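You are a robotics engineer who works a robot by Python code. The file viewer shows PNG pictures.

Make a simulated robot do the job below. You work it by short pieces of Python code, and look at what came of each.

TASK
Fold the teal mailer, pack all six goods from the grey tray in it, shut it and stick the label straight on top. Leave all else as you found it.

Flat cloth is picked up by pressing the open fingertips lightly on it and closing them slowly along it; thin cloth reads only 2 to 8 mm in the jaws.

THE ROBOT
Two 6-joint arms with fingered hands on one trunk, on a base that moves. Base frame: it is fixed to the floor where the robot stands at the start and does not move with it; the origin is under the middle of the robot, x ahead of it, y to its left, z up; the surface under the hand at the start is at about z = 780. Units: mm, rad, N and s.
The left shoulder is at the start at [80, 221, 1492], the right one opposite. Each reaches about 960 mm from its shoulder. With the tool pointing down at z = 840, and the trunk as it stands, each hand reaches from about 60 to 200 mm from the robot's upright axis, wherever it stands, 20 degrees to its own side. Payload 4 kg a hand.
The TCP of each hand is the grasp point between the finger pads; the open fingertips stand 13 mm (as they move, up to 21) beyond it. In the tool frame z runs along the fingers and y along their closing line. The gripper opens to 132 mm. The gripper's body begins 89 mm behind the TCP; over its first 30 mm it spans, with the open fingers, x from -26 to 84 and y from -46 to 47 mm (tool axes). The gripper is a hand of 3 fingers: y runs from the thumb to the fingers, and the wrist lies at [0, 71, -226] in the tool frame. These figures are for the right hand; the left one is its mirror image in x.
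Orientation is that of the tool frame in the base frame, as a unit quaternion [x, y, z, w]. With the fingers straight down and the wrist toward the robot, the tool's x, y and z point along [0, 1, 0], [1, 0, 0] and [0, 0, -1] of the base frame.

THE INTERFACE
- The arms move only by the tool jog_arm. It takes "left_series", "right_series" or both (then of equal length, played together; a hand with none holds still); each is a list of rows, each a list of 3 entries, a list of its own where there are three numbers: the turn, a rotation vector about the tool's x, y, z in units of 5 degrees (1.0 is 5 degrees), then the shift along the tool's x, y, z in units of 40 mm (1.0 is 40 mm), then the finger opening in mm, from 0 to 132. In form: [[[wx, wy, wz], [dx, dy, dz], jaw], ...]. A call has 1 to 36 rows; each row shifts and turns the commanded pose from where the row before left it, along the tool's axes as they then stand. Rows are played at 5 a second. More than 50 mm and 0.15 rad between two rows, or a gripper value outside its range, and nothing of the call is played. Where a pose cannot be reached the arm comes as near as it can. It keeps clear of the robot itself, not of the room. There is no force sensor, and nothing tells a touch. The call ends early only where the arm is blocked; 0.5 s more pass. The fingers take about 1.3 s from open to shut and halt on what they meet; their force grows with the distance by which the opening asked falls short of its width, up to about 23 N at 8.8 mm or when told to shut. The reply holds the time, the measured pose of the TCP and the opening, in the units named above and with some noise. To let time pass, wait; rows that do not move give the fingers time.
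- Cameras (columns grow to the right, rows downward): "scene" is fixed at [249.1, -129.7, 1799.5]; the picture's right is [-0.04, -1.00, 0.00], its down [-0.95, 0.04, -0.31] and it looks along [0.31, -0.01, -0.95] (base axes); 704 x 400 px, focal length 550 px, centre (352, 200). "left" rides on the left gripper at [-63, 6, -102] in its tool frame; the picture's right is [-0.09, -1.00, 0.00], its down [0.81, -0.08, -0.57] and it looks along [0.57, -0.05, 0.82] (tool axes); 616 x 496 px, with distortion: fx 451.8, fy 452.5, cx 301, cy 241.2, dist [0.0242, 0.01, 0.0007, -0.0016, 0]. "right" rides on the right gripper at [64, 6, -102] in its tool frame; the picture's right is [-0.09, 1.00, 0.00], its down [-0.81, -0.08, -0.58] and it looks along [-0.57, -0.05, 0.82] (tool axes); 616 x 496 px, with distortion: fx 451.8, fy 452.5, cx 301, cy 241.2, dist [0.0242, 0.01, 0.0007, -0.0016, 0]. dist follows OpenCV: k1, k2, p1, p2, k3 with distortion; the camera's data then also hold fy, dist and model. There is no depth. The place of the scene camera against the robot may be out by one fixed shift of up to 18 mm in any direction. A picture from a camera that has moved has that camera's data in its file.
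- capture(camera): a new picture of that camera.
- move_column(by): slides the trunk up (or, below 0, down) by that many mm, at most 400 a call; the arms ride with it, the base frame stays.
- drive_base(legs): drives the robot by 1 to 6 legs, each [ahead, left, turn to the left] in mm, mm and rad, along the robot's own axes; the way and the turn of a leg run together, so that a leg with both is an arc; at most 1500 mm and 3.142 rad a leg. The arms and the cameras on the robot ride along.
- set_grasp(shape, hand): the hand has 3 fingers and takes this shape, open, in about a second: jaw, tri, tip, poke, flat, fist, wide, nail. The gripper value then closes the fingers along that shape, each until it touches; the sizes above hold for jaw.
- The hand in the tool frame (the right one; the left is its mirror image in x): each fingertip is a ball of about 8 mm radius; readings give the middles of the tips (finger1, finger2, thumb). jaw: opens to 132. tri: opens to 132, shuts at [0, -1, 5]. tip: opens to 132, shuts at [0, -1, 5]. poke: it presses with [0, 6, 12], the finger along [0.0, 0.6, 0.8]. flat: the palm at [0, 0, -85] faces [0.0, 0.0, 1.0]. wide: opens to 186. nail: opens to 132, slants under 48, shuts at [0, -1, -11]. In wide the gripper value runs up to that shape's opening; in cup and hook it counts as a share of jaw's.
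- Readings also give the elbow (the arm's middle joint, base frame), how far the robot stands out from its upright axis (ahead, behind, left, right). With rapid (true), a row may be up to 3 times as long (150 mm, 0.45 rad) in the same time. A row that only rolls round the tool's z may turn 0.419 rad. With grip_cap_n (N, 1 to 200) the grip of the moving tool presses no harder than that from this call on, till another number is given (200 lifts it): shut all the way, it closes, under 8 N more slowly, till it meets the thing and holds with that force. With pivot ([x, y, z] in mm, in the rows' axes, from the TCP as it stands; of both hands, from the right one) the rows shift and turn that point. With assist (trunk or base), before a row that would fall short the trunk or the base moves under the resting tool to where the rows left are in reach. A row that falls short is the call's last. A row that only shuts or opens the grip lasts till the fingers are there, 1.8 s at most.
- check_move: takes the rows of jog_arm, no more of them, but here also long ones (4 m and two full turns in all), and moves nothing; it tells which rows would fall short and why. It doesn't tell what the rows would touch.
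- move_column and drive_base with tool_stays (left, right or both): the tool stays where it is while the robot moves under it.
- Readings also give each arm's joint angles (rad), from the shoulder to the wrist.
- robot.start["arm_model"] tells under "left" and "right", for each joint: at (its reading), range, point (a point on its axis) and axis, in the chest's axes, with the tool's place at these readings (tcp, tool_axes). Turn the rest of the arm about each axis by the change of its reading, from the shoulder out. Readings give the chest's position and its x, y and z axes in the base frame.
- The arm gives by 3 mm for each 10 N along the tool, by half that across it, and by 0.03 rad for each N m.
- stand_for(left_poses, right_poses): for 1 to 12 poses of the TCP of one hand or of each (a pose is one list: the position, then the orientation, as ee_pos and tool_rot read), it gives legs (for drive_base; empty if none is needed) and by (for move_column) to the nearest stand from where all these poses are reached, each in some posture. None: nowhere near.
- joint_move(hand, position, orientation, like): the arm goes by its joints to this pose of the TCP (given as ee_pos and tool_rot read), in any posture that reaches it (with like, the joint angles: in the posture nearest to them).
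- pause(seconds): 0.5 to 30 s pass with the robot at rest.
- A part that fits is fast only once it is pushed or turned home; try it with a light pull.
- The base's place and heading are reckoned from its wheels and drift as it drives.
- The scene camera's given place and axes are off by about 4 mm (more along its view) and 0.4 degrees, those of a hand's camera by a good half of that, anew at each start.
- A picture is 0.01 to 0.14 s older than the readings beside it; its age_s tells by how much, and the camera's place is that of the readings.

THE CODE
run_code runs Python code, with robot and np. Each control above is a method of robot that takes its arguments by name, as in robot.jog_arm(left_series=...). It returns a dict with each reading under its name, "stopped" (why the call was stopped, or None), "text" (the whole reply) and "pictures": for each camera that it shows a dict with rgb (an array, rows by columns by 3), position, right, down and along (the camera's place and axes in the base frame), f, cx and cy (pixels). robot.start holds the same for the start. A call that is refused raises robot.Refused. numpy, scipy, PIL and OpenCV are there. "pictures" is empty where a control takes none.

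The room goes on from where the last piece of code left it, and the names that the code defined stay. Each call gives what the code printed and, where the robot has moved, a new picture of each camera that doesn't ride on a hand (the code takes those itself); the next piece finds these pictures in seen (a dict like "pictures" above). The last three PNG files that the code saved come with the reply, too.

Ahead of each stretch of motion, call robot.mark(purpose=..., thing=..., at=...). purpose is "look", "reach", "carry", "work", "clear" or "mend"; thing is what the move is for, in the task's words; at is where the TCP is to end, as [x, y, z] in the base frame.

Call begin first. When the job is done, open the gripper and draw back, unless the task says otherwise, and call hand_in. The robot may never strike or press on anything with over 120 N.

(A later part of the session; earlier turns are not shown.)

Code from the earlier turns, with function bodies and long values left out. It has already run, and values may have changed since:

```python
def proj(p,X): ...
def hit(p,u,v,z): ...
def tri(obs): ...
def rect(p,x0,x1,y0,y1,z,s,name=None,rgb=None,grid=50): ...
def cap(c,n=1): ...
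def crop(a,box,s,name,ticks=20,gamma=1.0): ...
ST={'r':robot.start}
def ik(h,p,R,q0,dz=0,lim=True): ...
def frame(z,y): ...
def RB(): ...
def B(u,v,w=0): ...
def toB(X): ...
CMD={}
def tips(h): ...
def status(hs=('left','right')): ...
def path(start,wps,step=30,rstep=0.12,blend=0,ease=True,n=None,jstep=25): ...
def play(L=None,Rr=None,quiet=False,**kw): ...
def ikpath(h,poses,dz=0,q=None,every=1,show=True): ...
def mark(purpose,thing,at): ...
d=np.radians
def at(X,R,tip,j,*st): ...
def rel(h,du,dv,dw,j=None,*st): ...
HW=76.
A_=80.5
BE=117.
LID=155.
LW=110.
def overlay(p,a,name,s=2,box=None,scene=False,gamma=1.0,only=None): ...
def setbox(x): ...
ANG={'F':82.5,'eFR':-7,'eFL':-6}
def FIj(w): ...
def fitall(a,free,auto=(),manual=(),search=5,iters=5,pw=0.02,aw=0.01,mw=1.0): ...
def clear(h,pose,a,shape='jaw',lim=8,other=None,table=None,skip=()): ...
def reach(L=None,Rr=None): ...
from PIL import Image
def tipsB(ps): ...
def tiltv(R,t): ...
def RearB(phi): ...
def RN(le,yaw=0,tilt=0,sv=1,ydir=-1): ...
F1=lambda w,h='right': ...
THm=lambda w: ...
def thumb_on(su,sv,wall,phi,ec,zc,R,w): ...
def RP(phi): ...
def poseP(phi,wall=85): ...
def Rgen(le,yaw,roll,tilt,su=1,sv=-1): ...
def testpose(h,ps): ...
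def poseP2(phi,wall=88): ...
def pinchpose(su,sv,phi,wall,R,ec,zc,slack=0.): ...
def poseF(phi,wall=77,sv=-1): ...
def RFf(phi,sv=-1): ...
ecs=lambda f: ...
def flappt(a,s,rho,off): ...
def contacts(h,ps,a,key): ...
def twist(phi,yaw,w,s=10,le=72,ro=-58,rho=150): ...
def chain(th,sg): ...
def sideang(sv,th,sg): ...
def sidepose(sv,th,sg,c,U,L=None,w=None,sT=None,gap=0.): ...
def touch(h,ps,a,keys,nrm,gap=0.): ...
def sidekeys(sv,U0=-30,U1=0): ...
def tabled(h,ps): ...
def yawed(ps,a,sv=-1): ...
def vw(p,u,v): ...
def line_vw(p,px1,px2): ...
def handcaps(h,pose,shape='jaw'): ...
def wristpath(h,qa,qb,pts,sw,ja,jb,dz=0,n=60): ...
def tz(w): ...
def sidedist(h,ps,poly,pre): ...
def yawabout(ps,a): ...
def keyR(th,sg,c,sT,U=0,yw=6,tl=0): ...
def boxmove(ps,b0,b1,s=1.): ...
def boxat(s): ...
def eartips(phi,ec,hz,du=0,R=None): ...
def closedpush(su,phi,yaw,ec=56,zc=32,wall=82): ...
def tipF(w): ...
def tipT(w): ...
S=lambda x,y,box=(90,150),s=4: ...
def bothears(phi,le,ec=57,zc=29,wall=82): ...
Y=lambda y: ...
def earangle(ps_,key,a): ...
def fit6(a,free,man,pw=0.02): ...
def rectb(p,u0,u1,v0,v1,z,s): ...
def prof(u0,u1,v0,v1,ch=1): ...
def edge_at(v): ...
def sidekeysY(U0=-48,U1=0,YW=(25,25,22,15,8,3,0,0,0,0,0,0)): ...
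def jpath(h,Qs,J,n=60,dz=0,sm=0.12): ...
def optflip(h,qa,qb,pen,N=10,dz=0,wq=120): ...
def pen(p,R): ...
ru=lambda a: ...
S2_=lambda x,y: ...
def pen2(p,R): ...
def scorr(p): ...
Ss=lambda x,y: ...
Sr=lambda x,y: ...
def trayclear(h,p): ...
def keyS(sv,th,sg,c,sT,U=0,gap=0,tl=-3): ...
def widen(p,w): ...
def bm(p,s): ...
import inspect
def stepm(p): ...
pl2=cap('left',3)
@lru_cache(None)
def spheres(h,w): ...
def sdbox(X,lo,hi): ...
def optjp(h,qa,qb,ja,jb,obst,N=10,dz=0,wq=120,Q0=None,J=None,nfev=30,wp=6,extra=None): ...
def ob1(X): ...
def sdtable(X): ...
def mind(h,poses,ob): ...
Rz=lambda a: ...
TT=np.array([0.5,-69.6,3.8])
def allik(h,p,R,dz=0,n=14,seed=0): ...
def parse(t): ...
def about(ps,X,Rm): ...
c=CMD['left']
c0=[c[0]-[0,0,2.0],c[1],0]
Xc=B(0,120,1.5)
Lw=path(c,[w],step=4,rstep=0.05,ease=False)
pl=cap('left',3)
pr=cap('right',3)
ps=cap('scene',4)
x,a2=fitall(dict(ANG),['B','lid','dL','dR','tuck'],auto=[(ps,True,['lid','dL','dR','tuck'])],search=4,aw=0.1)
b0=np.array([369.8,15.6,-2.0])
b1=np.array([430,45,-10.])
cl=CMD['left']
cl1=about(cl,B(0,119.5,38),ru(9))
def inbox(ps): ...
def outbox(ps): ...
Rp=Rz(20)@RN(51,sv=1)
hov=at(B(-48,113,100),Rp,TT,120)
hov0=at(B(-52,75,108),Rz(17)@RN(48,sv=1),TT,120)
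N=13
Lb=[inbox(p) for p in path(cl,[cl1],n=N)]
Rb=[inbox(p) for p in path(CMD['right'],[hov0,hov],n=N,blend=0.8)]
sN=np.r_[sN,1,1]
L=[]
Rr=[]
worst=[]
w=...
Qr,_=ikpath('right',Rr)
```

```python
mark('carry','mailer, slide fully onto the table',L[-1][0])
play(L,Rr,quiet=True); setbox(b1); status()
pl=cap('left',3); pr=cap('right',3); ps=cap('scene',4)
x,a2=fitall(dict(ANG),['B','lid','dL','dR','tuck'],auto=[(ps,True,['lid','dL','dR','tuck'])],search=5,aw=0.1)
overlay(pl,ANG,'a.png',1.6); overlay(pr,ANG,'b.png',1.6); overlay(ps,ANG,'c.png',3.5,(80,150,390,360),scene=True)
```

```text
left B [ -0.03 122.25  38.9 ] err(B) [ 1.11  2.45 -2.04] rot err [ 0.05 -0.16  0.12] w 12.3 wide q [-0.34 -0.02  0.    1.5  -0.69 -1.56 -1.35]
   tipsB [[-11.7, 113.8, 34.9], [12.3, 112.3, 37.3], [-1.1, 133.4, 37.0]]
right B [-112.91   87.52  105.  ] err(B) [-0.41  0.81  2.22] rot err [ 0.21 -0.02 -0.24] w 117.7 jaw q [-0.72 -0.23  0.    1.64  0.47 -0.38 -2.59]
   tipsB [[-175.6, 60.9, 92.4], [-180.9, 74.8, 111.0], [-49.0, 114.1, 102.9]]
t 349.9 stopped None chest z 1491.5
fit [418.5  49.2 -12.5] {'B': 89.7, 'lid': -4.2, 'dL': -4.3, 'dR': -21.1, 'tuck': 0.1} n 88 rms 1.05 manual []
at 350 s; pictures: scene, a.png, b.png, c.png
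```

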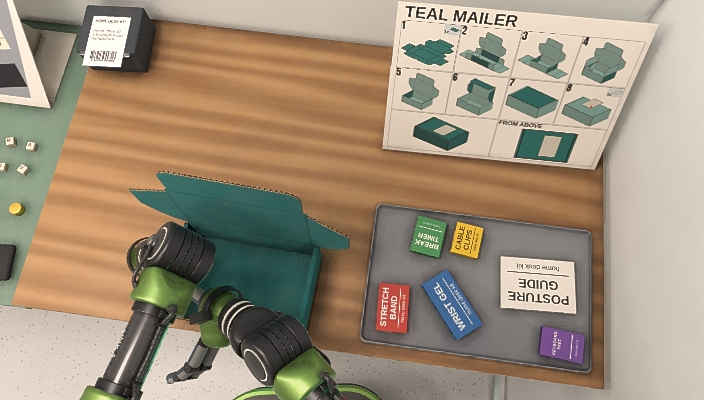

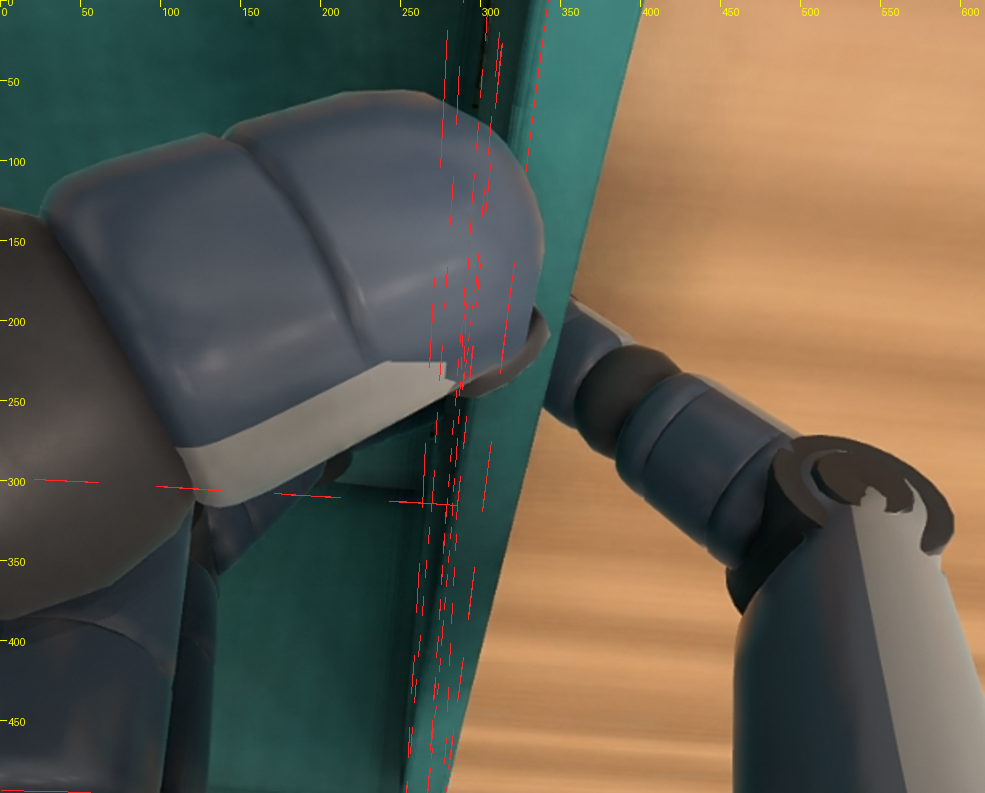

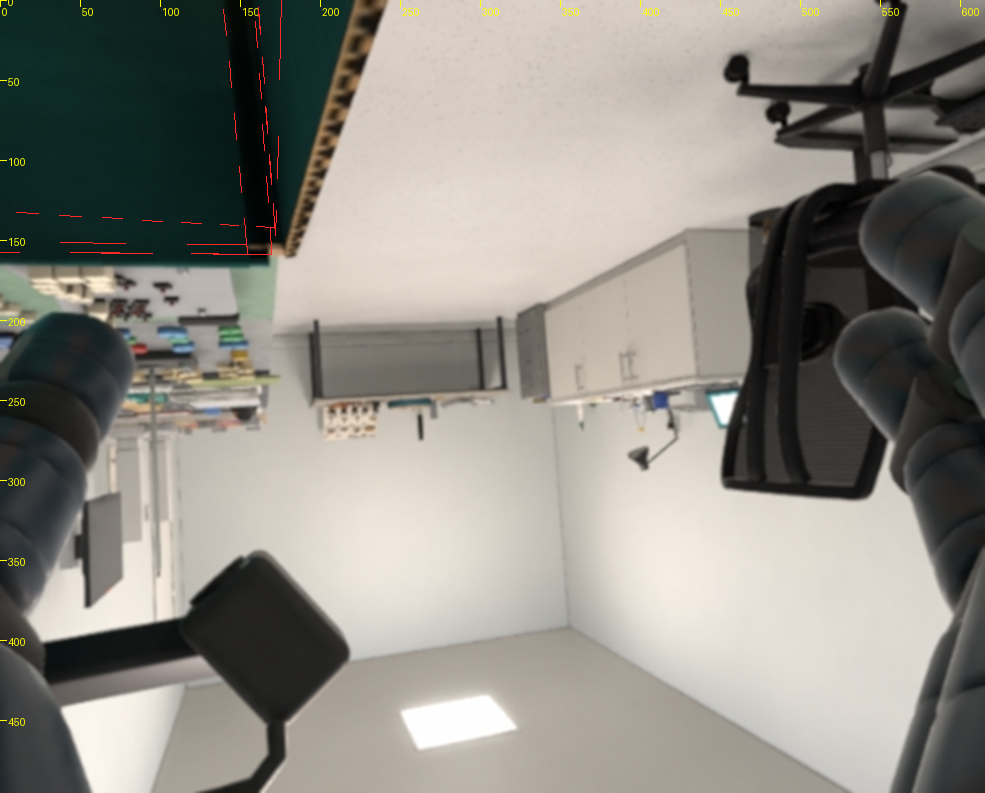

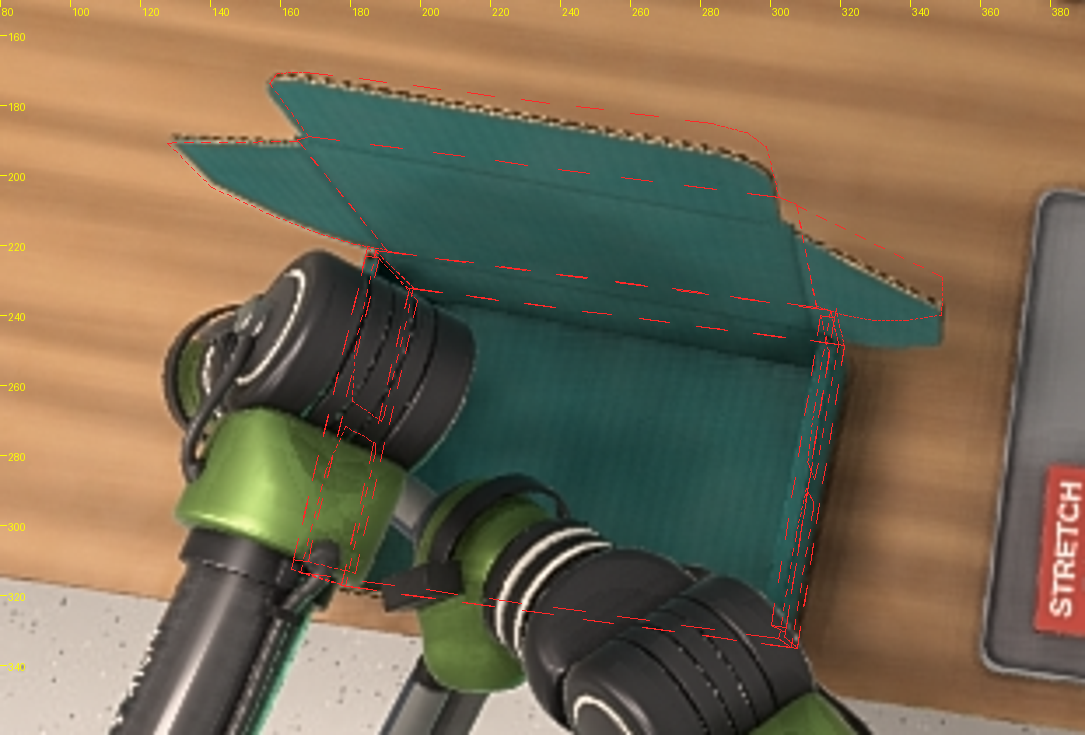

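```python
setbox([424,47,-12.5])
x,a2=fitall(dict(ANG),['B','lid','dL','dR','tuck'],auto=[(ps,True,['lid','dL','dR','tuck'])],search=4,aw=0.15); setbox(x)
x,a2=fitall(a2,['B','lid','dL','dR','tuck'],auto=[(ps,True,['lid','dL','dR','tuck'])],search=3,aw=0.15); setbox(x)
for w in (81.5,83): print(w,'strip',toB(hit(pl,329,0,780+w)),toB(hit(pl,400,0,780+w)),toB(hit(pl,252,490,780+w)),toB(hit(pl,279,490,780+w)))
print('cam',toB(pl['position'])); status()
print('thumb px',proj(pl,tips('right')[2]))
crop(pl,(250,0,410,130),6,'a.png',10,gamma=0.6); crop(pr,(0,100,240,200),4.5,'b.png',10,gamma=0.6); overlay(ps,a2,'c.png',3.5,(80,150,390,360),scene=True); print([edge_at(v) for v in (-120,120)])
```

```text
fit [424.6  48.5 -12.6] {'B': 90.0, 'lid': -2.7, 'dL': -0.8, 'dR': 13.2, 'tuck': -0.9} n 117 rms 0.61 manual []
fit [424.5  48.5 -12.6] {'B': 90.0, 'lid': -2.7, 'dL': -0.8, 'dR': 13.2, 'tuck': -0.9} n 117 rms 0.62 manual []
81.5 strip [-57.95 113.42  81.5 ] [-58.99 121.24  81.5 ] [ 64.42 112.96  81.5 ] [ 63.36 120.33  81.5 ]
83 strip [-58.21 113.32  83.  ] [-59.22 120.93  83.  ] [ 60.91 112.87  83.  ] [ 59.87 120.04  83.  ]
cam [-67.71 109.48 137.9 ]
left B [  0.55 119.91  38.9 ] err(B) [ 1.    2.49 -2.04] rot err [ 0.06 -0.16  0.12] w 12.3 wide q [-0.34 -0.02  0.    1.5  -0.69 -1.56 -1.35]
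   tipsB [[-10.7, 111.0, 34.9], [13.3, 110.5, 37.3], [-1.0, 131.0, 37.0]]
right B [-110.65   80.12  105.  ] err(B) [-0.45  0.79  2.22] rot err [ 0.21 -0.01 -0.24] w 117.7 jaw q [-0.72 -0.23  0.    1.64  0.47 -0.38 -2.59]
   tipsB [[-172.0, 50.7, 92.4], [-178.0, 64.4, 111.0], [-48.0, 109.6, 102.9]]
t 349.9 stopped None chest z 1491.5
thumb px [276.2 168.9]
[np.float64(-87.1111119282241), np.float64(-97.12552551302336)]
at 350 s; pictures: a.png, b.png, c.png
```

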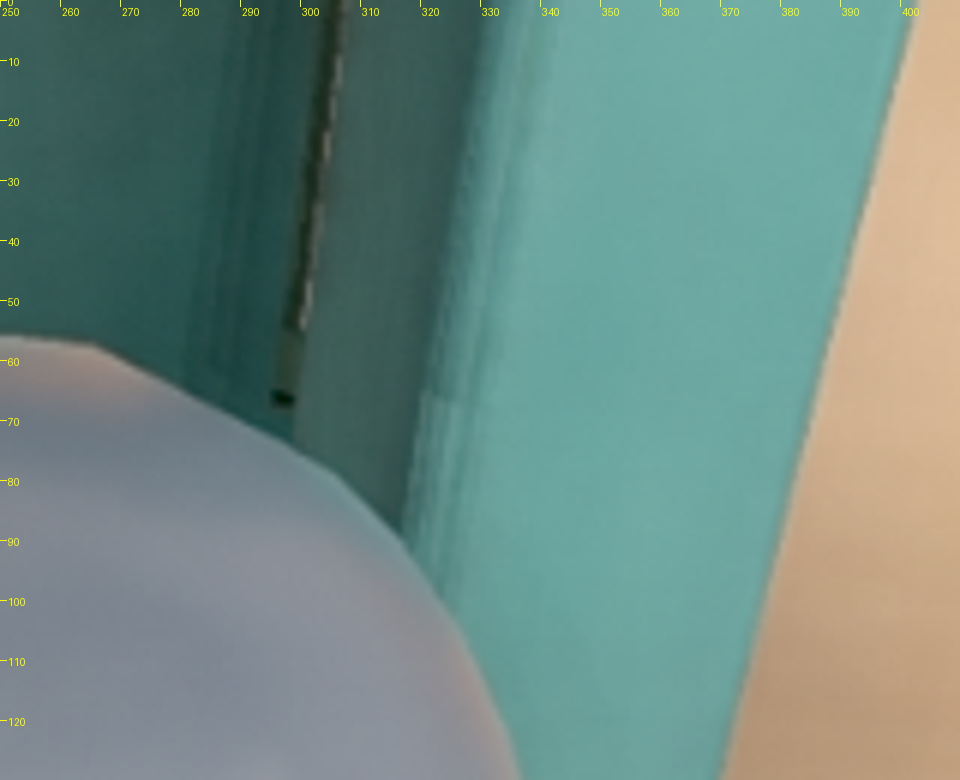

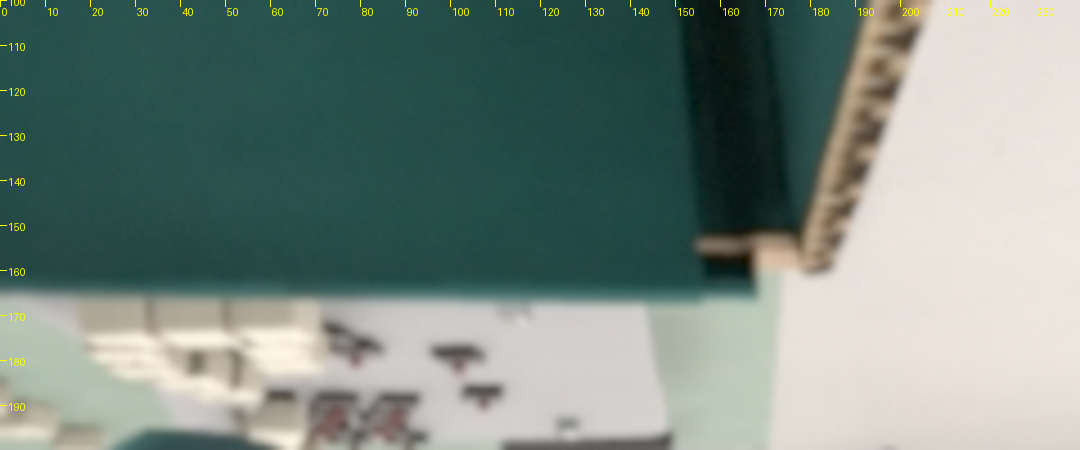

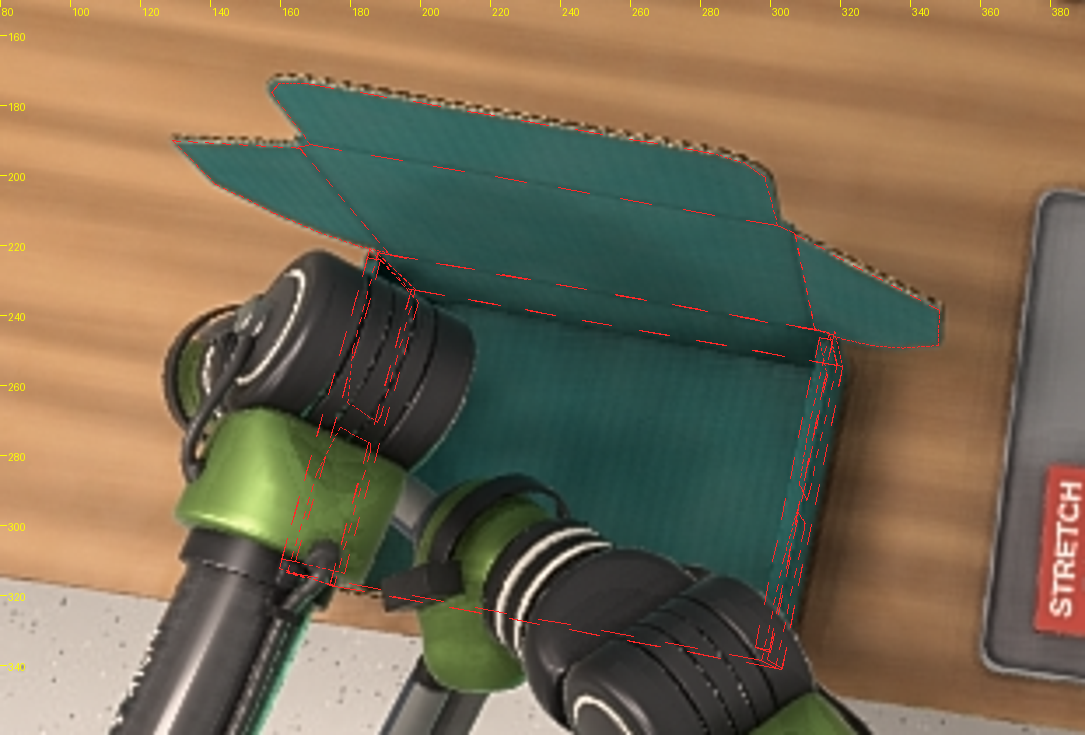

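```python
ANG.update({k:a2[k] for k in ('B','lid','dL','dR','tuck')})
w=rel('right',0,5.5,-3); w2=rel('right',0,5.5,-11)
mark('work','mailer left side wall, press tabs into slots',w2[0])
play(L=[CMD['left']],quiet=True,grip_cap_n=9)
play(Rr=path(CMD['right'],[w,w2],step=5,blend=0.5))
pl=cap('left',3); pr=cap('right',3); status(['left'])
crop(pl,(100,0,450,496),1.8,'a.png'); crop(pr,(0,130,240,230),4.5,'b.png',10,gamma=0.6)
```

```text
right B [-111.13   84.11   93.2 ] err(B) [-0.93 -0.72  1.42] rot err [ 0.21 -0.01 -0.24] w 117.7 jaw q [-0.73 -0.21  0.    1.59  0.49 -0.35 -2.6 ]
   tipsB [[-172.5, 54.6, 80.6], [-178.5, 68.4, 99.2], [-48.5, 113.6, 91.1]]
t 352.0 stopped None chest z 1491.6
left B [  0.99 118.88  40.6 ] err(B) [ 1.43  1.46 -0.34] rot err [ 0.06 -0.16  0.12] w 10.9 wide q [-0.34 -0.02  0.    1.5  -0.69 -1.56 -1.35]
   tipsB [[-10.4, 108.9, 36.0], [13.3, 108.2, 38.4], [0.8, 130.4, 36.6]]
t 352.0 stopped None chest z 1491.6
at 352 s; pictures: scene, a.png, b.png
```

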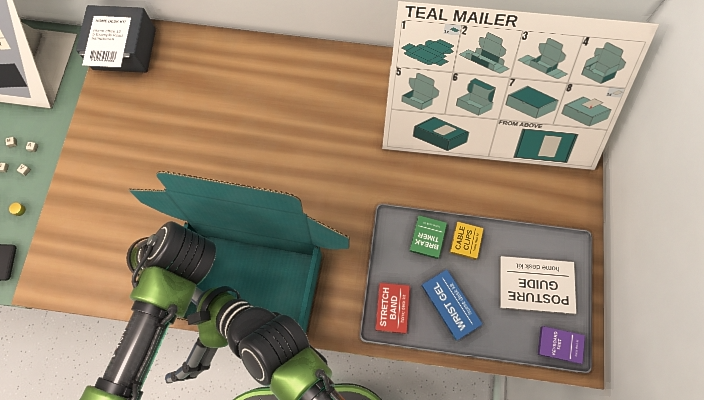

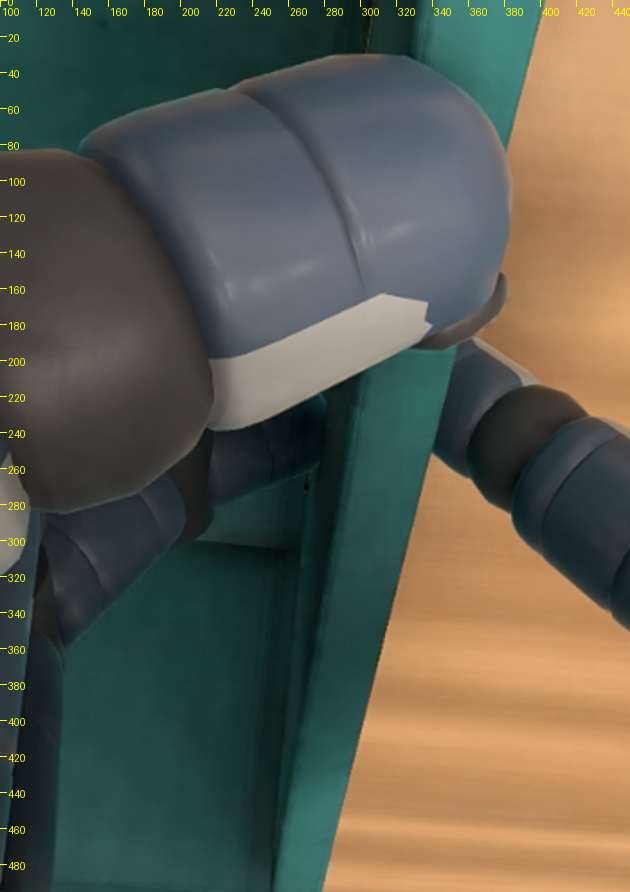

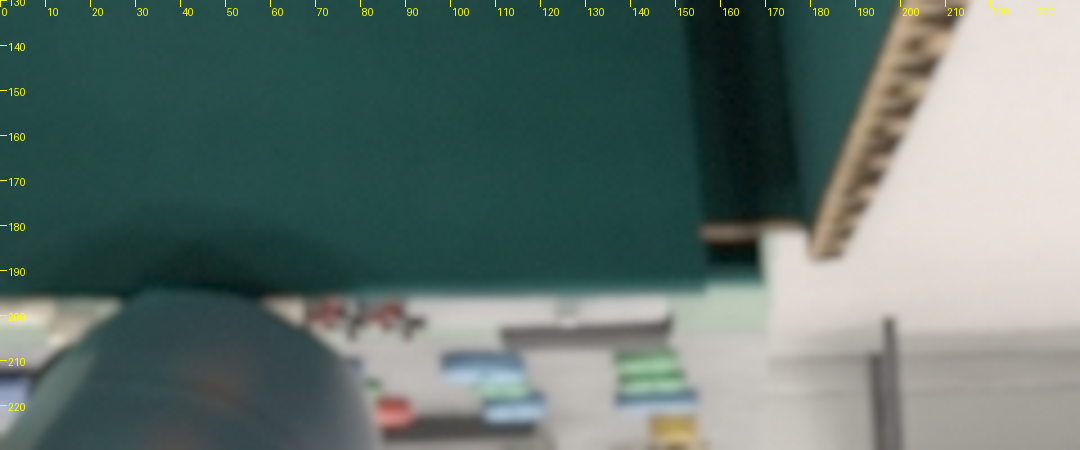

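```python
w=rel('right',0,0.5,-9)
play(Rr=path(CMD['right'],[w],step=4)+[w])
pr0=cap('right',3)
w=rel('right',0,-3,22); mark('clear','mailer left side wall',w[0])
play(Rr=path(CMD['right'],[w],step=10))
pr1=cap('right',3); pl0=cap('left',3)
play(L=[rel('left',0,0,0,30)],grip_cap_n=200)
pl=cap('left',3); pr=cap('right',3)
im=Image.new('RGB',(1080,1080))
for i,p in enumerate((pr0,pr1,pr)): im.paste(crop(p,(0,140,240,220),4.5,None,10,gamma=0.6),(0,360*i))
im.save('b.png')
a=crop(pl0,(150,0,450,496),1.8,None,gamma=0.7); b=crop(pl,(150,0,450,496),1.8,None,gamma=0.7)
im=Image.new('RGB',(a.width*2,a.height)); im.paste(a,(0,0)); im.paste(b,(a.width,0)); im.save('a.png')
```

```text
right B [-108.88   84.61   90.1 ] err(B) [ 1.31 -0.72  7.32] rot err [ 1.29 -1.49 -0.34] w 118.1 jaw q [-0.73 -0.21  0.    1.57  0.55 -0.31 -2.67]
   tipsB [[-170.0, 55.5, 75.3], [-176.4, 68.9, 94.1], [-46.8, 113.4, 89.7]]
t 353.3 stopped None chest z 1491.5
right B [-110.52   81.37  107.3 ] err(B) [-0.32 -0.95  2.52] rot err [ 0.19  0.06 -0.39] w 120.1 jaw q [-0.73 -0.23  0.    1.65  0.46 -0.39 -2.57]
   tipsB [[-172.0, 52.1, 94.8], [-177.9, 65.8, 113.4], [-47.1, 110.7, 104.9]]
t 354.6 stopped None chest z 1492.3
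left B [  0.66 118.5   39.1 ] err(B) [ 1.11  1.08 -1.84] rot err [ 0.05 -0.16  0.23] w 29.5 wide q [-0.34 -0.02  0.    1.5  -0.69 -1.56 -1.35]
   tipsB [[-10.0, 95.6, 32.8], [13.8, 97.1, 34.9], [-0.1, 141.9, 34.7]]
t 356.0 stopped None chest z 1492.3
at 356 s; pictures: scene, b.png, a.png
```

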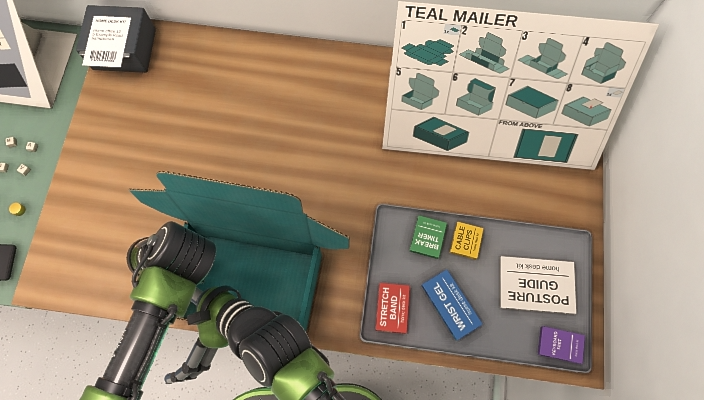

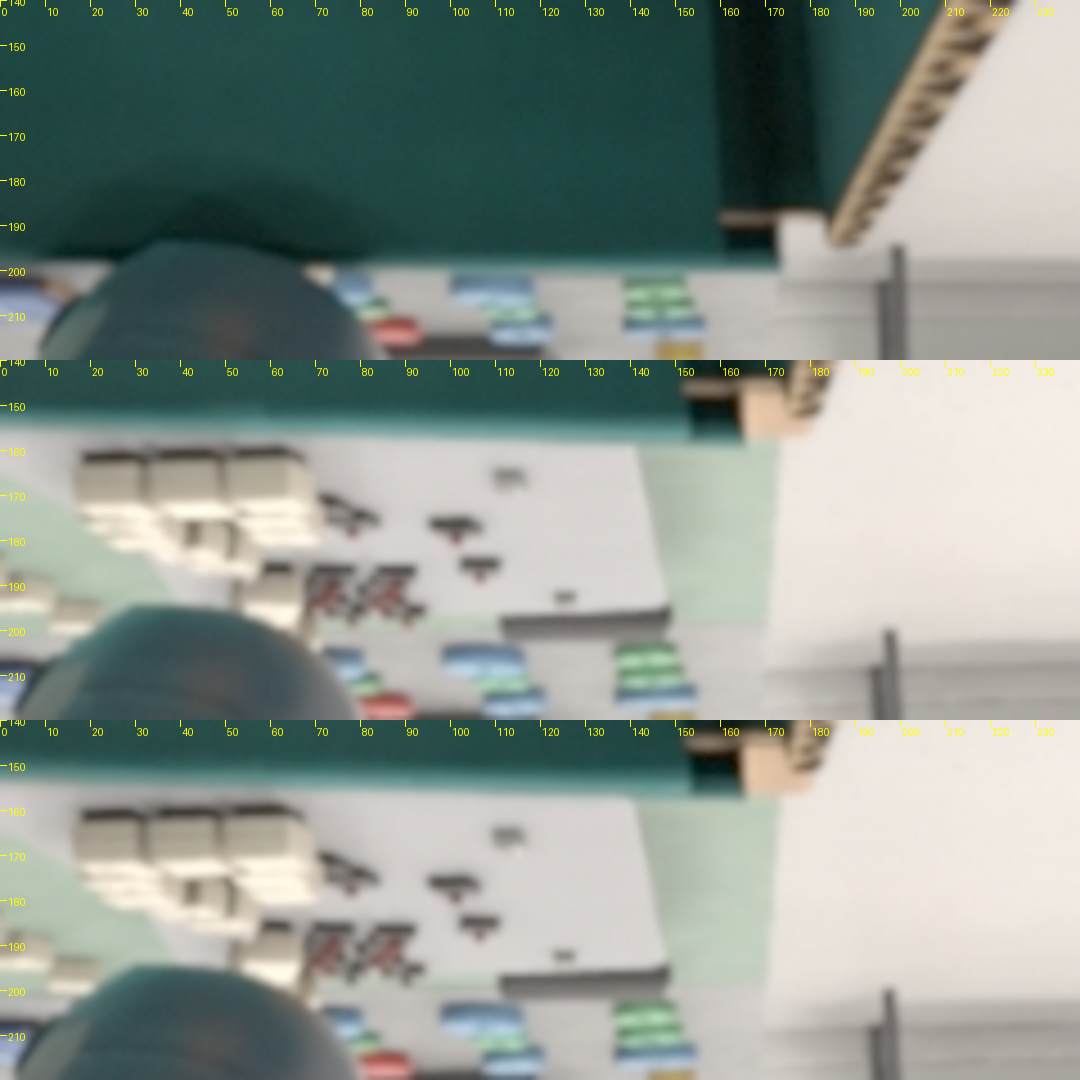

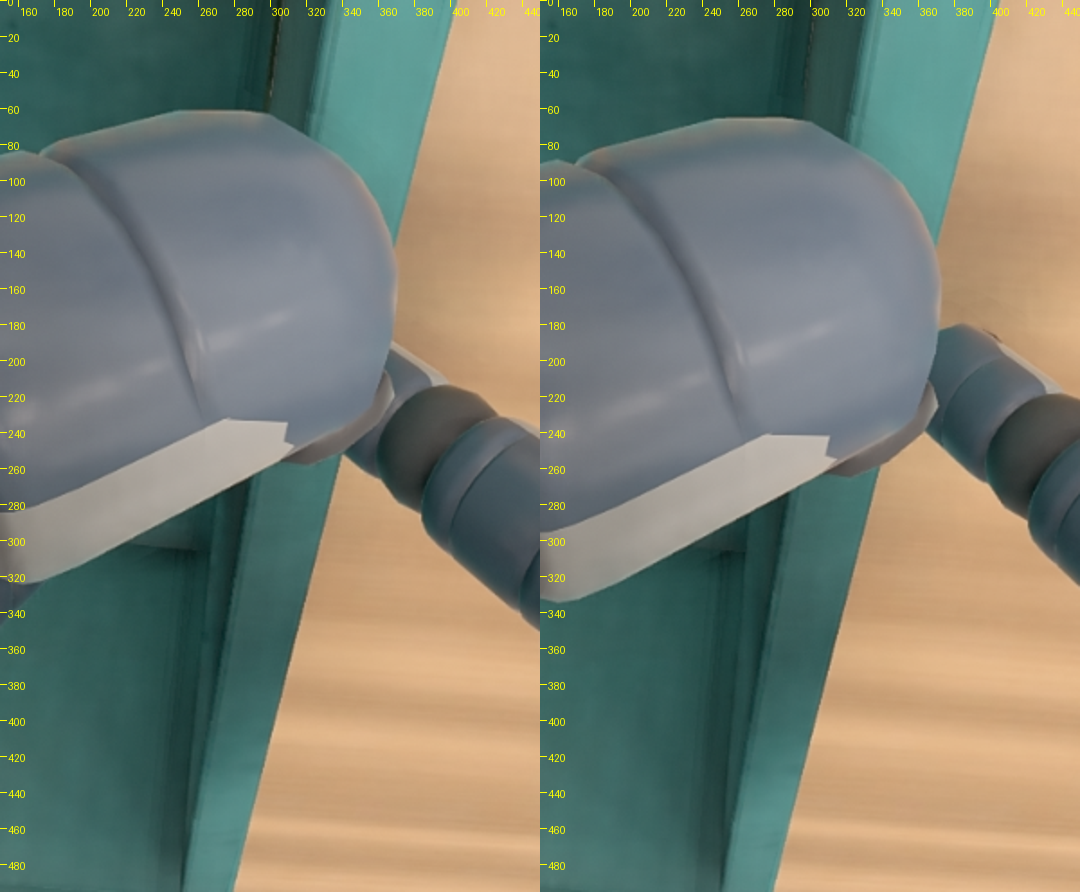

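```python
ps=cap('scene',8); pc=scorr(ps)
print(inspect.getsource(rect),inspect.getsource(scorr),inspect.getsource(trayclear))
G={'red':[(379.8,282.6),(410,285.2),(407,333.5),(375.5,329.5)],'blue':[(421.8,284.8),(446.8,268.8),(482.5,323.5),(457,340.5)],'green':[(410.2,249.8),(418.2,215.2),(447.2,222.4),(439,257)],'yellow':[(449.8,251.8),(457.4,221.6),(483.5,228),(477,258.5)],'white':[(500.5,256),(574,262),(576.3,313.7),(500.5,307.7)],'purple':[(541.5,326),(584.7,334.5),(582,363.5),(539.5,355)]}
for k,v in G.items():
    P=np.array([hit(pc,*q,799) for q in v]); e=[P[(i+1)%4]-P[i] for i in range(4)]
    print(k,np.round(P.mean(0)[:2],1),[round(float(np.linalg.norm(a)),1) for a in e],[round(float(np.degrees(np.arctan2(a[1],a[0]))),1) for a in e])
crop(ps,(350,195,610,385),4.2,'a.png')
```

```text
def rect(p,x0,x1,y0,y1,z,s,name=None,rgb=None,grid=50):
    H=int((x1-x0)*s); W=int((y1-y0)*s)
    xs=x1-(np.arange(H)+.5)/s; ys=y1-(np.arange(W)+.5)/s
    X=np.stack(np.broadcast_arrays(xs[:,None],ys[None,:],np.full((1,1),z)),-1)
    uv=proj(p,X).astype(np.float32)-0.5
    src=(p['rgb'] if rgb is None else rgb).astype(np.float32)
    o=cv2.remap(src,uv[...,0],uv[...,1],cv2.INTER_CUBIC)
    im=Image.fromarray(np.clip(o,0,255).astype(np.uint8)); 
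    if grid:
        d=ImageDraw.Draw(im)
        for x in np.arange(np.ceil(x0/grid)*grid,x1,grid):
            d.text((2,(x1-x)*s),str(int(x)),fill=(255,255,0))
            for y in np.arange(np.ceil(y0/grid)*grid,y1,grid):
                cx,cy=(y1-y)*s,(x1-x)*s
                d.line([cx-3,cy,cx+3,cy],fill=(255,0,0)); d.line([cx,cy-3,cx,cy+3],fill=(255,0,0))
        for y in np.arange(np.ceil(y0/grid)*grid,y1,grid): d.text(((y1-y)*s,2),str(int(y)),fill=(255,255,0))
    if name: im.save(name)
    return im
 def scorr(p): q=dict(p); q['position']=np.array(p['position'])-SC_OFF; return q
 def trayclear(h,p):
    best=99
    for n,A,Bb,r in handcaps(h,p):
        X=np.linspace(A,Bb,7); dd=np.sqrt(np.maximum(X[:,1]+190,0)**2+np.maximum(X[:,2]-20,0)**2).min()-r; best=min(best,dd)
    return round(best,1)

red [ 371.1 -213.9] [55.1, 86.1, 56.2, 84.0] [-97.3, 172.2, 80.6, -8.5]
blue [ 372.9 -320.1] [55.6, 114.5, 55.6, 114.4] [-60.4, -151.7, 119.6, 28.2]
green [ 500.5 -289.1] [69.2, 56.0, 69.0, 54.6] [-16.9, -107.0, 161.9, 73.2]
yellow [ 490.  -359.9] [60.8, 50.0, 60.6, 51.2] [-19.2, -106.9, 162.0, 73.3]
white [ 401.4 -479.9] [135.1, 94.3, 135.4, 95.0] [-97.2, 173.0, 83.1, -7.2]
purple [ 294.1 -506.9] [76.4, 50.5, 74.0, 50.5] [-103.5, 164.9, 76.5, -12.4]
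at 356 s; pictures: a.png
```

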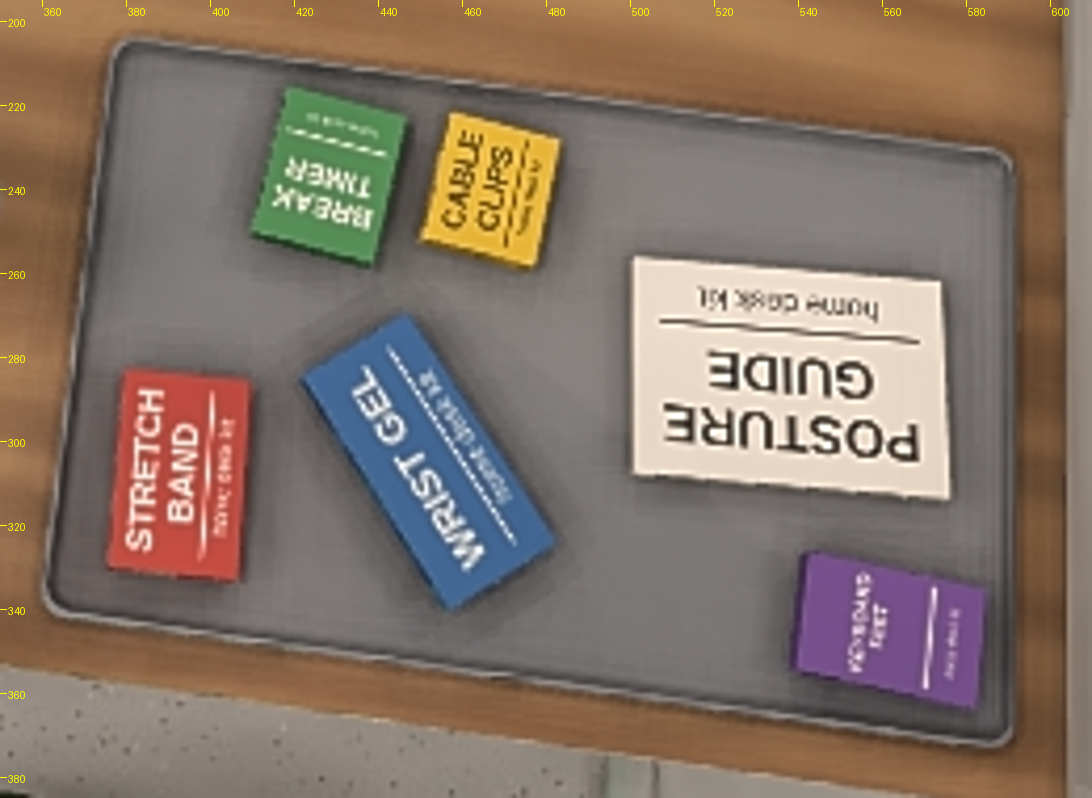

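```python
rect(pc,240,590,-590,-140,795,2.3,'a.png')
rim=[(378,204),(591,230),(590,373),(360,341)]
for q in rim: print(hit(pc,*q,792))
# heights from the earlier side view by the left hand
X1=[(452,181),(498,183),(498,191),(452,189)]
print(pl2['position'],[proj(pl2,hit(pc,*q,z)) for z in (799,) for q in G['purple']])
crop(pl2,(420,165,616,215),5.5,'b.png',10)
```

```text
[ 569.24 -198.19  792.  ]
[ 501.03 -598.1   792.  ]
[ 244.58 -550.94  792.  ]
[ 315.39 -151.92  792.  ]
[293.7  45.5 895.8] [array([498.41, 196.79]), array([477.9 , 207.62]), array([436.22, 205.16]), array([449.51, 194.46])]
at 356 s; pictures: a.png, b.png
```

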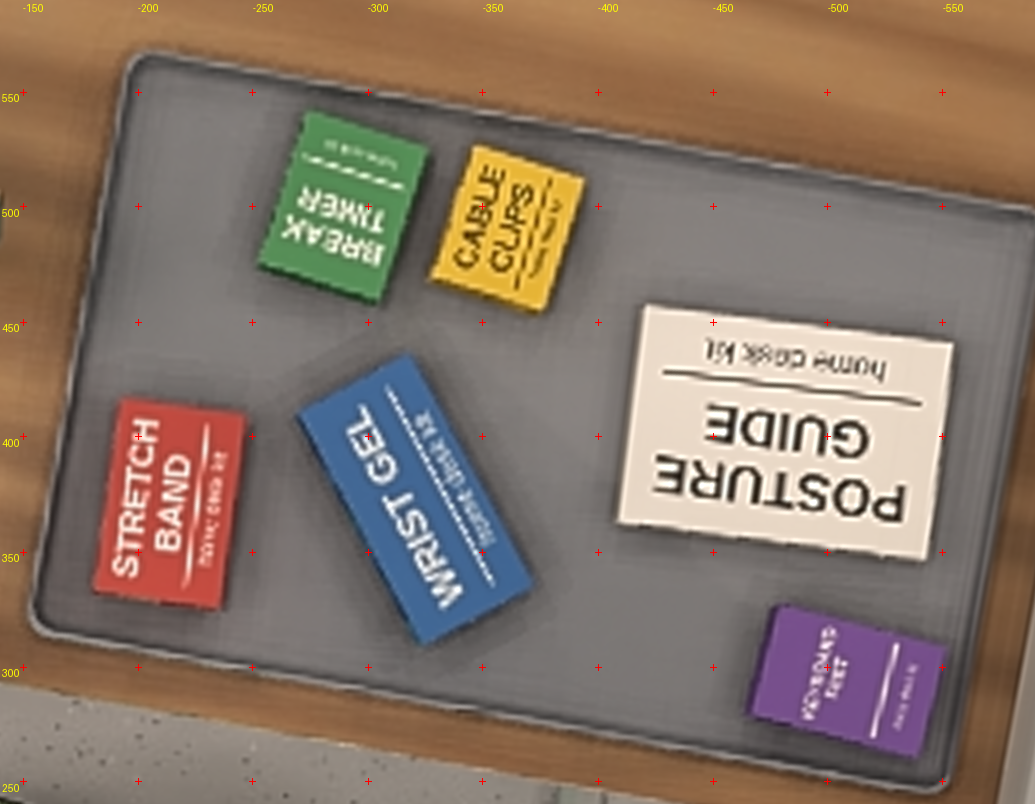

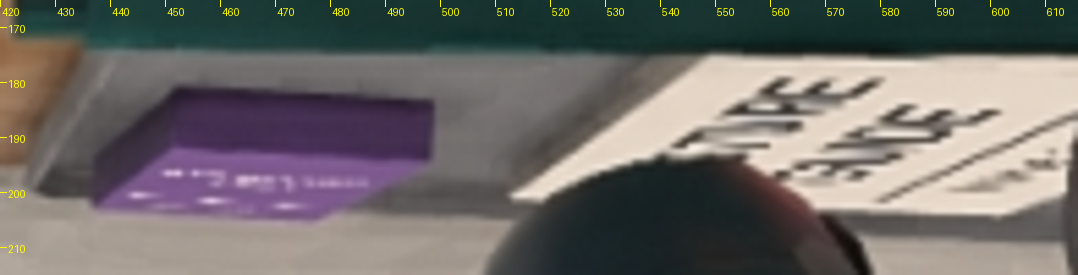

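```python
crop(ps,(440,300,704,400),4,'a.png'); crop(ps,(520,0,704,260),3.5,'c.png')
print('table right edge',hit(pc,603,170,780),hit(pc,604,388,780))
for q in ((492,362),(492,398),(508,365),(508,398)): print(q,hit(pc,*q,0),hit(pc,*q,80))
print(tri([(pc,576.3,313.7),(pl2,513,201)]),tri([(pc,574,262),(pl2,601,204)]))
print(tri([(pc,541.5,326),(pl2,498.3,194.3)]),tri([(pc,539.5,355),(pl2,451.5,192)]),tri([(pc,582,363.5),(pl2,436.7,203)]))
crop(pl2,(380,150,616,260),4.5,'b.png',10)
```

```text
table right edge [ 625.28 -649.07  780.  ] [ 218.54 -576.03  780.  ]
(492, 362) [ 284.31 -576.46    0.  ] [ 282.87 -556.82   80.  ]
(492, 398) [ 178.33 -563.67    0.  ] [ 181.6 -544.6   80. ]
(508, 365) [ 273.25 -625.5     0.  ] [ 272.3  -603.68   80.  ]
(508, 398) [ 176.29 -612.91    0.  ] [ 179.65 -591.66   80.  ]
(array([ 347.63, -544.46,  791.12]), [array([-0.1, -0.3]), array([-0.4, -0. ])]) (array([ 440.74, -556.12,  791.37]), [array([0.1, 0.4]), array([0.8, 0. ])])
(array([ 327.55, -476.77,  796.11]), [array([0. , 0.1]), array([ 0.2, -0. ])]) (array([ 279.19, -465.95,  796.03]), [array([-0.1, -0.5]), array([-0.8, -0.1])]) (array([ 261.14, -538.08,  796.04]), [array([-0. , -0.1]), array([-0.1, -0. ])])
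at 356 s; pictures: a.png, c.png, b.png
```

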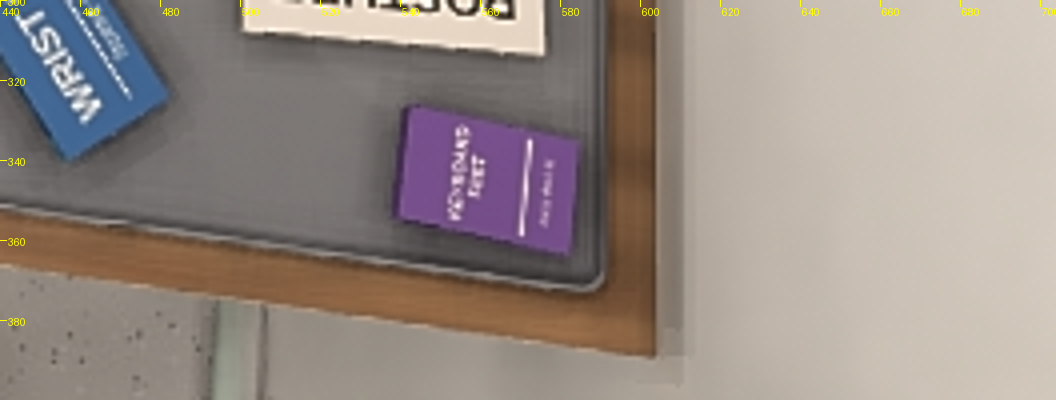

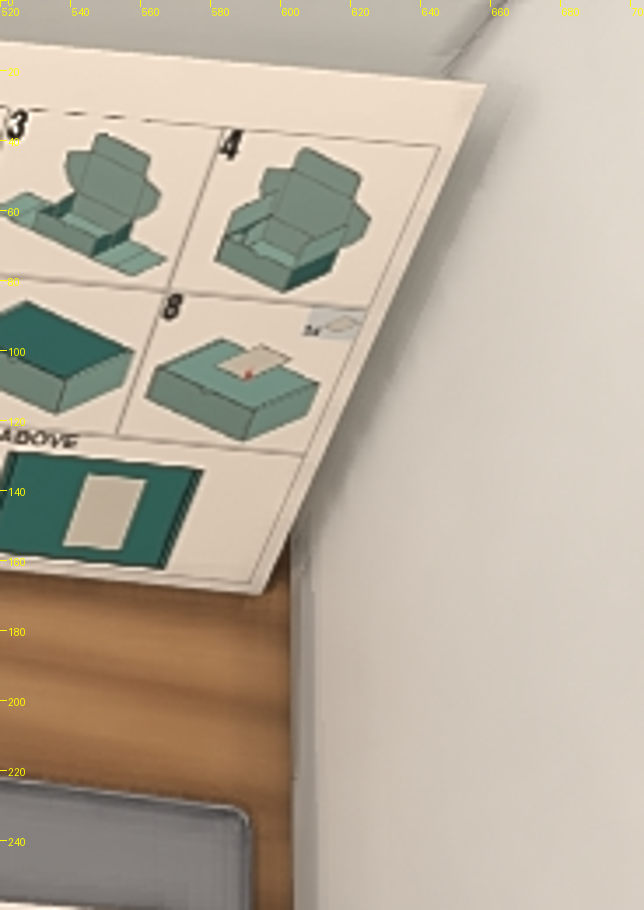

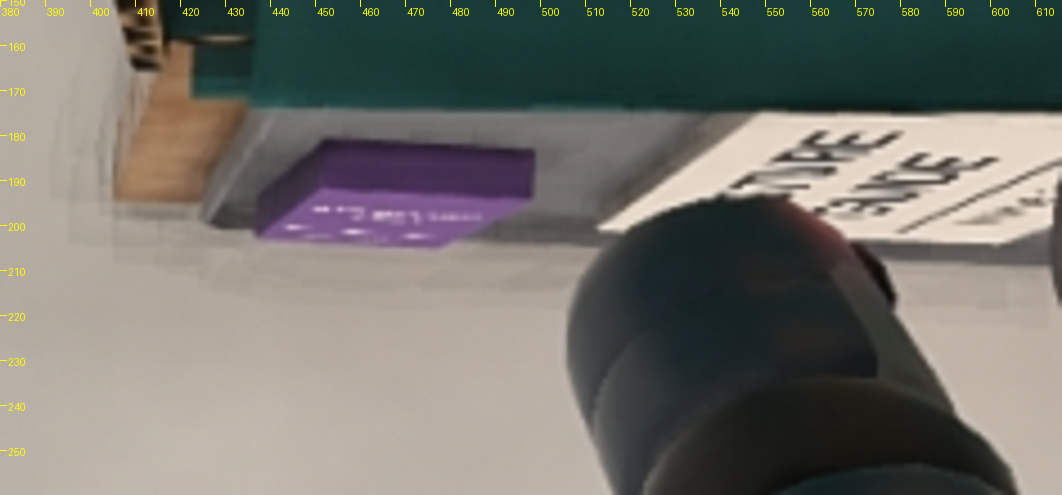

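```python
print(A_,HW,LID,LW,BE)
def lidframe(lam):
    """hinge, e_s, e_in (inner normal) in box axes; lam: forward lean of the lid from upright"""
    H=np.array([A_,0,1.5+HW+1]); es=np.array([-np.sin(d(lam)),0,np.cos(d(lam))]); ei=np.array([-np.cos(d(lam)),0,-np.sin(d(lam))]); return H,es,ei
def flappose(sv,lam,phi,s=113,r=44,le=15,ga=8,j=0,out=0):
    H,es,ei=lidframe(lam); ev=np.array([0,sv,0.]); er=np.cos(d(phi))*ev+np.sin(d(phi))*ei; n=-np.sin(d(phi))*ev+np.cos(d(phi))*ei
    z=-np.cos(d(ga))*es-np.sin(d(ga))*er; X=H+ev*LW+es*s+er*r-z*out
    z2=np.cos(d(le))*z+np.sin(d(le))*n; y=-np.sin(d(le))*z+np.cos(d(le))*n
    return at(B(*X),RB()@frame(z2,y),np.array([0,-0.5,4.5]),j)
def angs(lam,phi,tau=0,phiR=None): return dict(ANG,B=90,lid=lam,dL=phi,dR=phi if phiR is None else phiR,tuck=tau)
for h,sv,q in (('left',1,np.array([-.3,0,0,1.6,-.6,-1,-2.3])),('right',-1,np.array([-.3,0,0,1.6,-.6,-1,-2.1]))):
    for lam,phi in ((-2.7,0),(-2,30),(-1,60),(0,96),(20,96),(40,96),(55,96)):
        p=flappose(sv,lam,phi); q,e=ik(h,p[0],p[1],q); o=flappose(-sv,lam,phi)
        print(h,lam,phi,np.round(q,2),round(e,1),clear(h,p,angs(lam,phi),lim=14,other=('left' if sv<0 else 'right',o),skip=('dL','dR'))[:3])
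```

```text
80.5 76.0 155.0 110.0 117.0
left -2.7 0 [-0.08  0.26  0.    1.63  0.05 -1.5  -3.  ] 54.5 []
left -2 30 [-0.03  0.16  0.    1.76 -0.02 -1.5  -2.78] 0.0 []
left -1 60 [-0.09  0.07  0.    1.87 -0.26 -1.58 -2.24] 0.0 []
left 0 96 [-0.22  0.03  0.    1.91 -0.46 -1.83 -1.59] 0.0 []
left 20 96 [-0.21 -0.3   0.    2.1  -0.45 -1.38 -1.37] 0.0 []
left 40 96 [-0.21 -0.55  0.    2.01 -0.65 -0.79 -0.97] 0.0 []
left 55 96 [-0.21 -0.59  0.    1.78 -1.28 -0.46 -0.21] 0.0 []
right -2.7 0 [-0.17  0.08  0.    1.86 -0.03 -1.53 -2.72] 0.0 []
right -2 30 [-0.25 -0.    0.    1.96 -0.28 -1.63 -2.18] 0.0 []
right -1 60 [-0.37 -0.03  0.    1.99 -0.45 -1.84 -1.62] 0.0 []
right 0 96 [-0.48 -0.04  0.    1.96 -0.44 -2.01 -0.93] 22.9 []
right 20 96 [-0.75 -0.21  0.    2.02 -0.64 -1.91 -0.57] 0.0 []
right 40 96 [-1.05 -0.32  0.    1.87 -0.86 -1.78 -0.09] 0.0 []
right 55 96 [-1.23 -0.29  0.    1.6  -1.01 -1.78  0.28] 0.0 []
at 356 s; pictures: none, as the robot has not moved
```

```python
for dz in (0,80):
  for le0,le1,ga0,ga1,ph0 in ((15,15,8,8,18),(0,20,8,18,18),(-10,20,0,18,10),(-10,20,20,18,10),(0,20,25,18,10)):
    o=[]
    for h,sv,q in (('left',1,np.array([-.3,0,0,1.6,-.6,-1,-2.3])),('right',-1,np.array([-.3,0,0,1.6,-.6,-1,-2.1]))):
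        Q=[];E=[]
        for lam,phi in ((-2.7,ph0),(-1,60),(0,96),(20,96),(55,96)):
            t=(phi-ph0)/(96-ph0); p=flappose(sv,lam,phi,le=le0+(le1-le0)*t,ga=ga0+(ga1-ga0)*t); q,e=ik(h,p[0],p[1],q,dz); Q.append(q);E.append(e)
        Q=np.array(Q); o.append((h,round(max(E),1),'q7',round(Q[:,6].min(),2),'q6',round(Q[:,5].min(),2),round(Q[:,5].max(),2),'q2',round(Q[:,1].min(),2)))
    print(dz,le0,le1,ga0,ga1,ph0,[[float(v) if not isinstance(v,str) else v for v in x] for x in o])
```

```text
0 15 15 8 8 18 [['left', 0.0, 'q7', -2.99, 'q6', -1.83, -0.46, 'q2', -0.59], ['right', 22.9, 'q7', -2.4, 'q6', -2.01, -1.58, 'q2', -0.29]]
0 0 20 8 18 18 [['left', 0.0, 'q7', -2.96, 'q6', -1.63, 0.29, 'q2', -0.57], ['right', 0.0, 'q7', -2.27, 'q6', -1.96, -1.42, 'q2', -0.31]]
0 -10 20 0 18 10 [['left', 11.0, 'q7', -3.0, 'q6', -1.63, 0.29, 'q2', -0.57], ['right', 0.0, 'q7', -2.33, 'q6', -1.96, -1.33, 'q2', -0.31]]
0 -10 20 20 18 10 [['left', 21.5, 'q7', -3.0, 'q6', -1.63, 0.29, 'q2', -0.57], ['right', 0.0, 'q7', -2.26, 'q6', -1.96, -1.04, 'q2', -0.31]]
0 0 20 25 18 10 [['left', 26.7, 'q7', -3.0, 'q6', -1.63, 0.29, 'q2', -0.57], ['right', 0.0, 'q7', -2.45, 'q6', -1.96, -1.12, 'q2', -0.31]]
80 15 15 8 8 18 [['left', 0.3, 'q7', -3.0, 'q6', -1.62, -0.44, 'q2', -0.47], ['right', 0.0, 'q7', -2.36, 'q6', -1.93, -1.35, 'q2', -0.21]]
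80 0 20 8 18 18 [['left', 0.0, 'q7', -2.96, 'q6', -1.41, 0.47, 'q2', -0.42], ['right', 0.0, 'q7', -2.17, 'q6', -1.75, -1.21, 'q2', -0.29]]
80 -10 20 0 18 10 [['left', 6.9, 'q7', -3.0, 'q6', -1.41, 0.47, 'q2', -0.42], ['right', 0.0, 'q7', -2.19, 'q6', -1.75, -1.14, 'q2', -0.29]]
80 -10 20 20 18 10 [['left', 28.3, 'q7', -3.0, 'q6', -1.41, 0.47, 'q2', -0.42], ['right', 0.0, 'q7', -2.15, 'q6', -1.75, -0.82, 'q2', -0.29]]
80 0 20 25 18 10 [['left', 37.7, 'q7', -3.0, 'q6', -1.41, 0.47, 'q2', -0.42], ['right', 0.0, 'q7', -2.44, 'q6', -1.75, -0.88, 'q2', -0.29]]
at 356 s; pictures: none, as the robot has not moved
```

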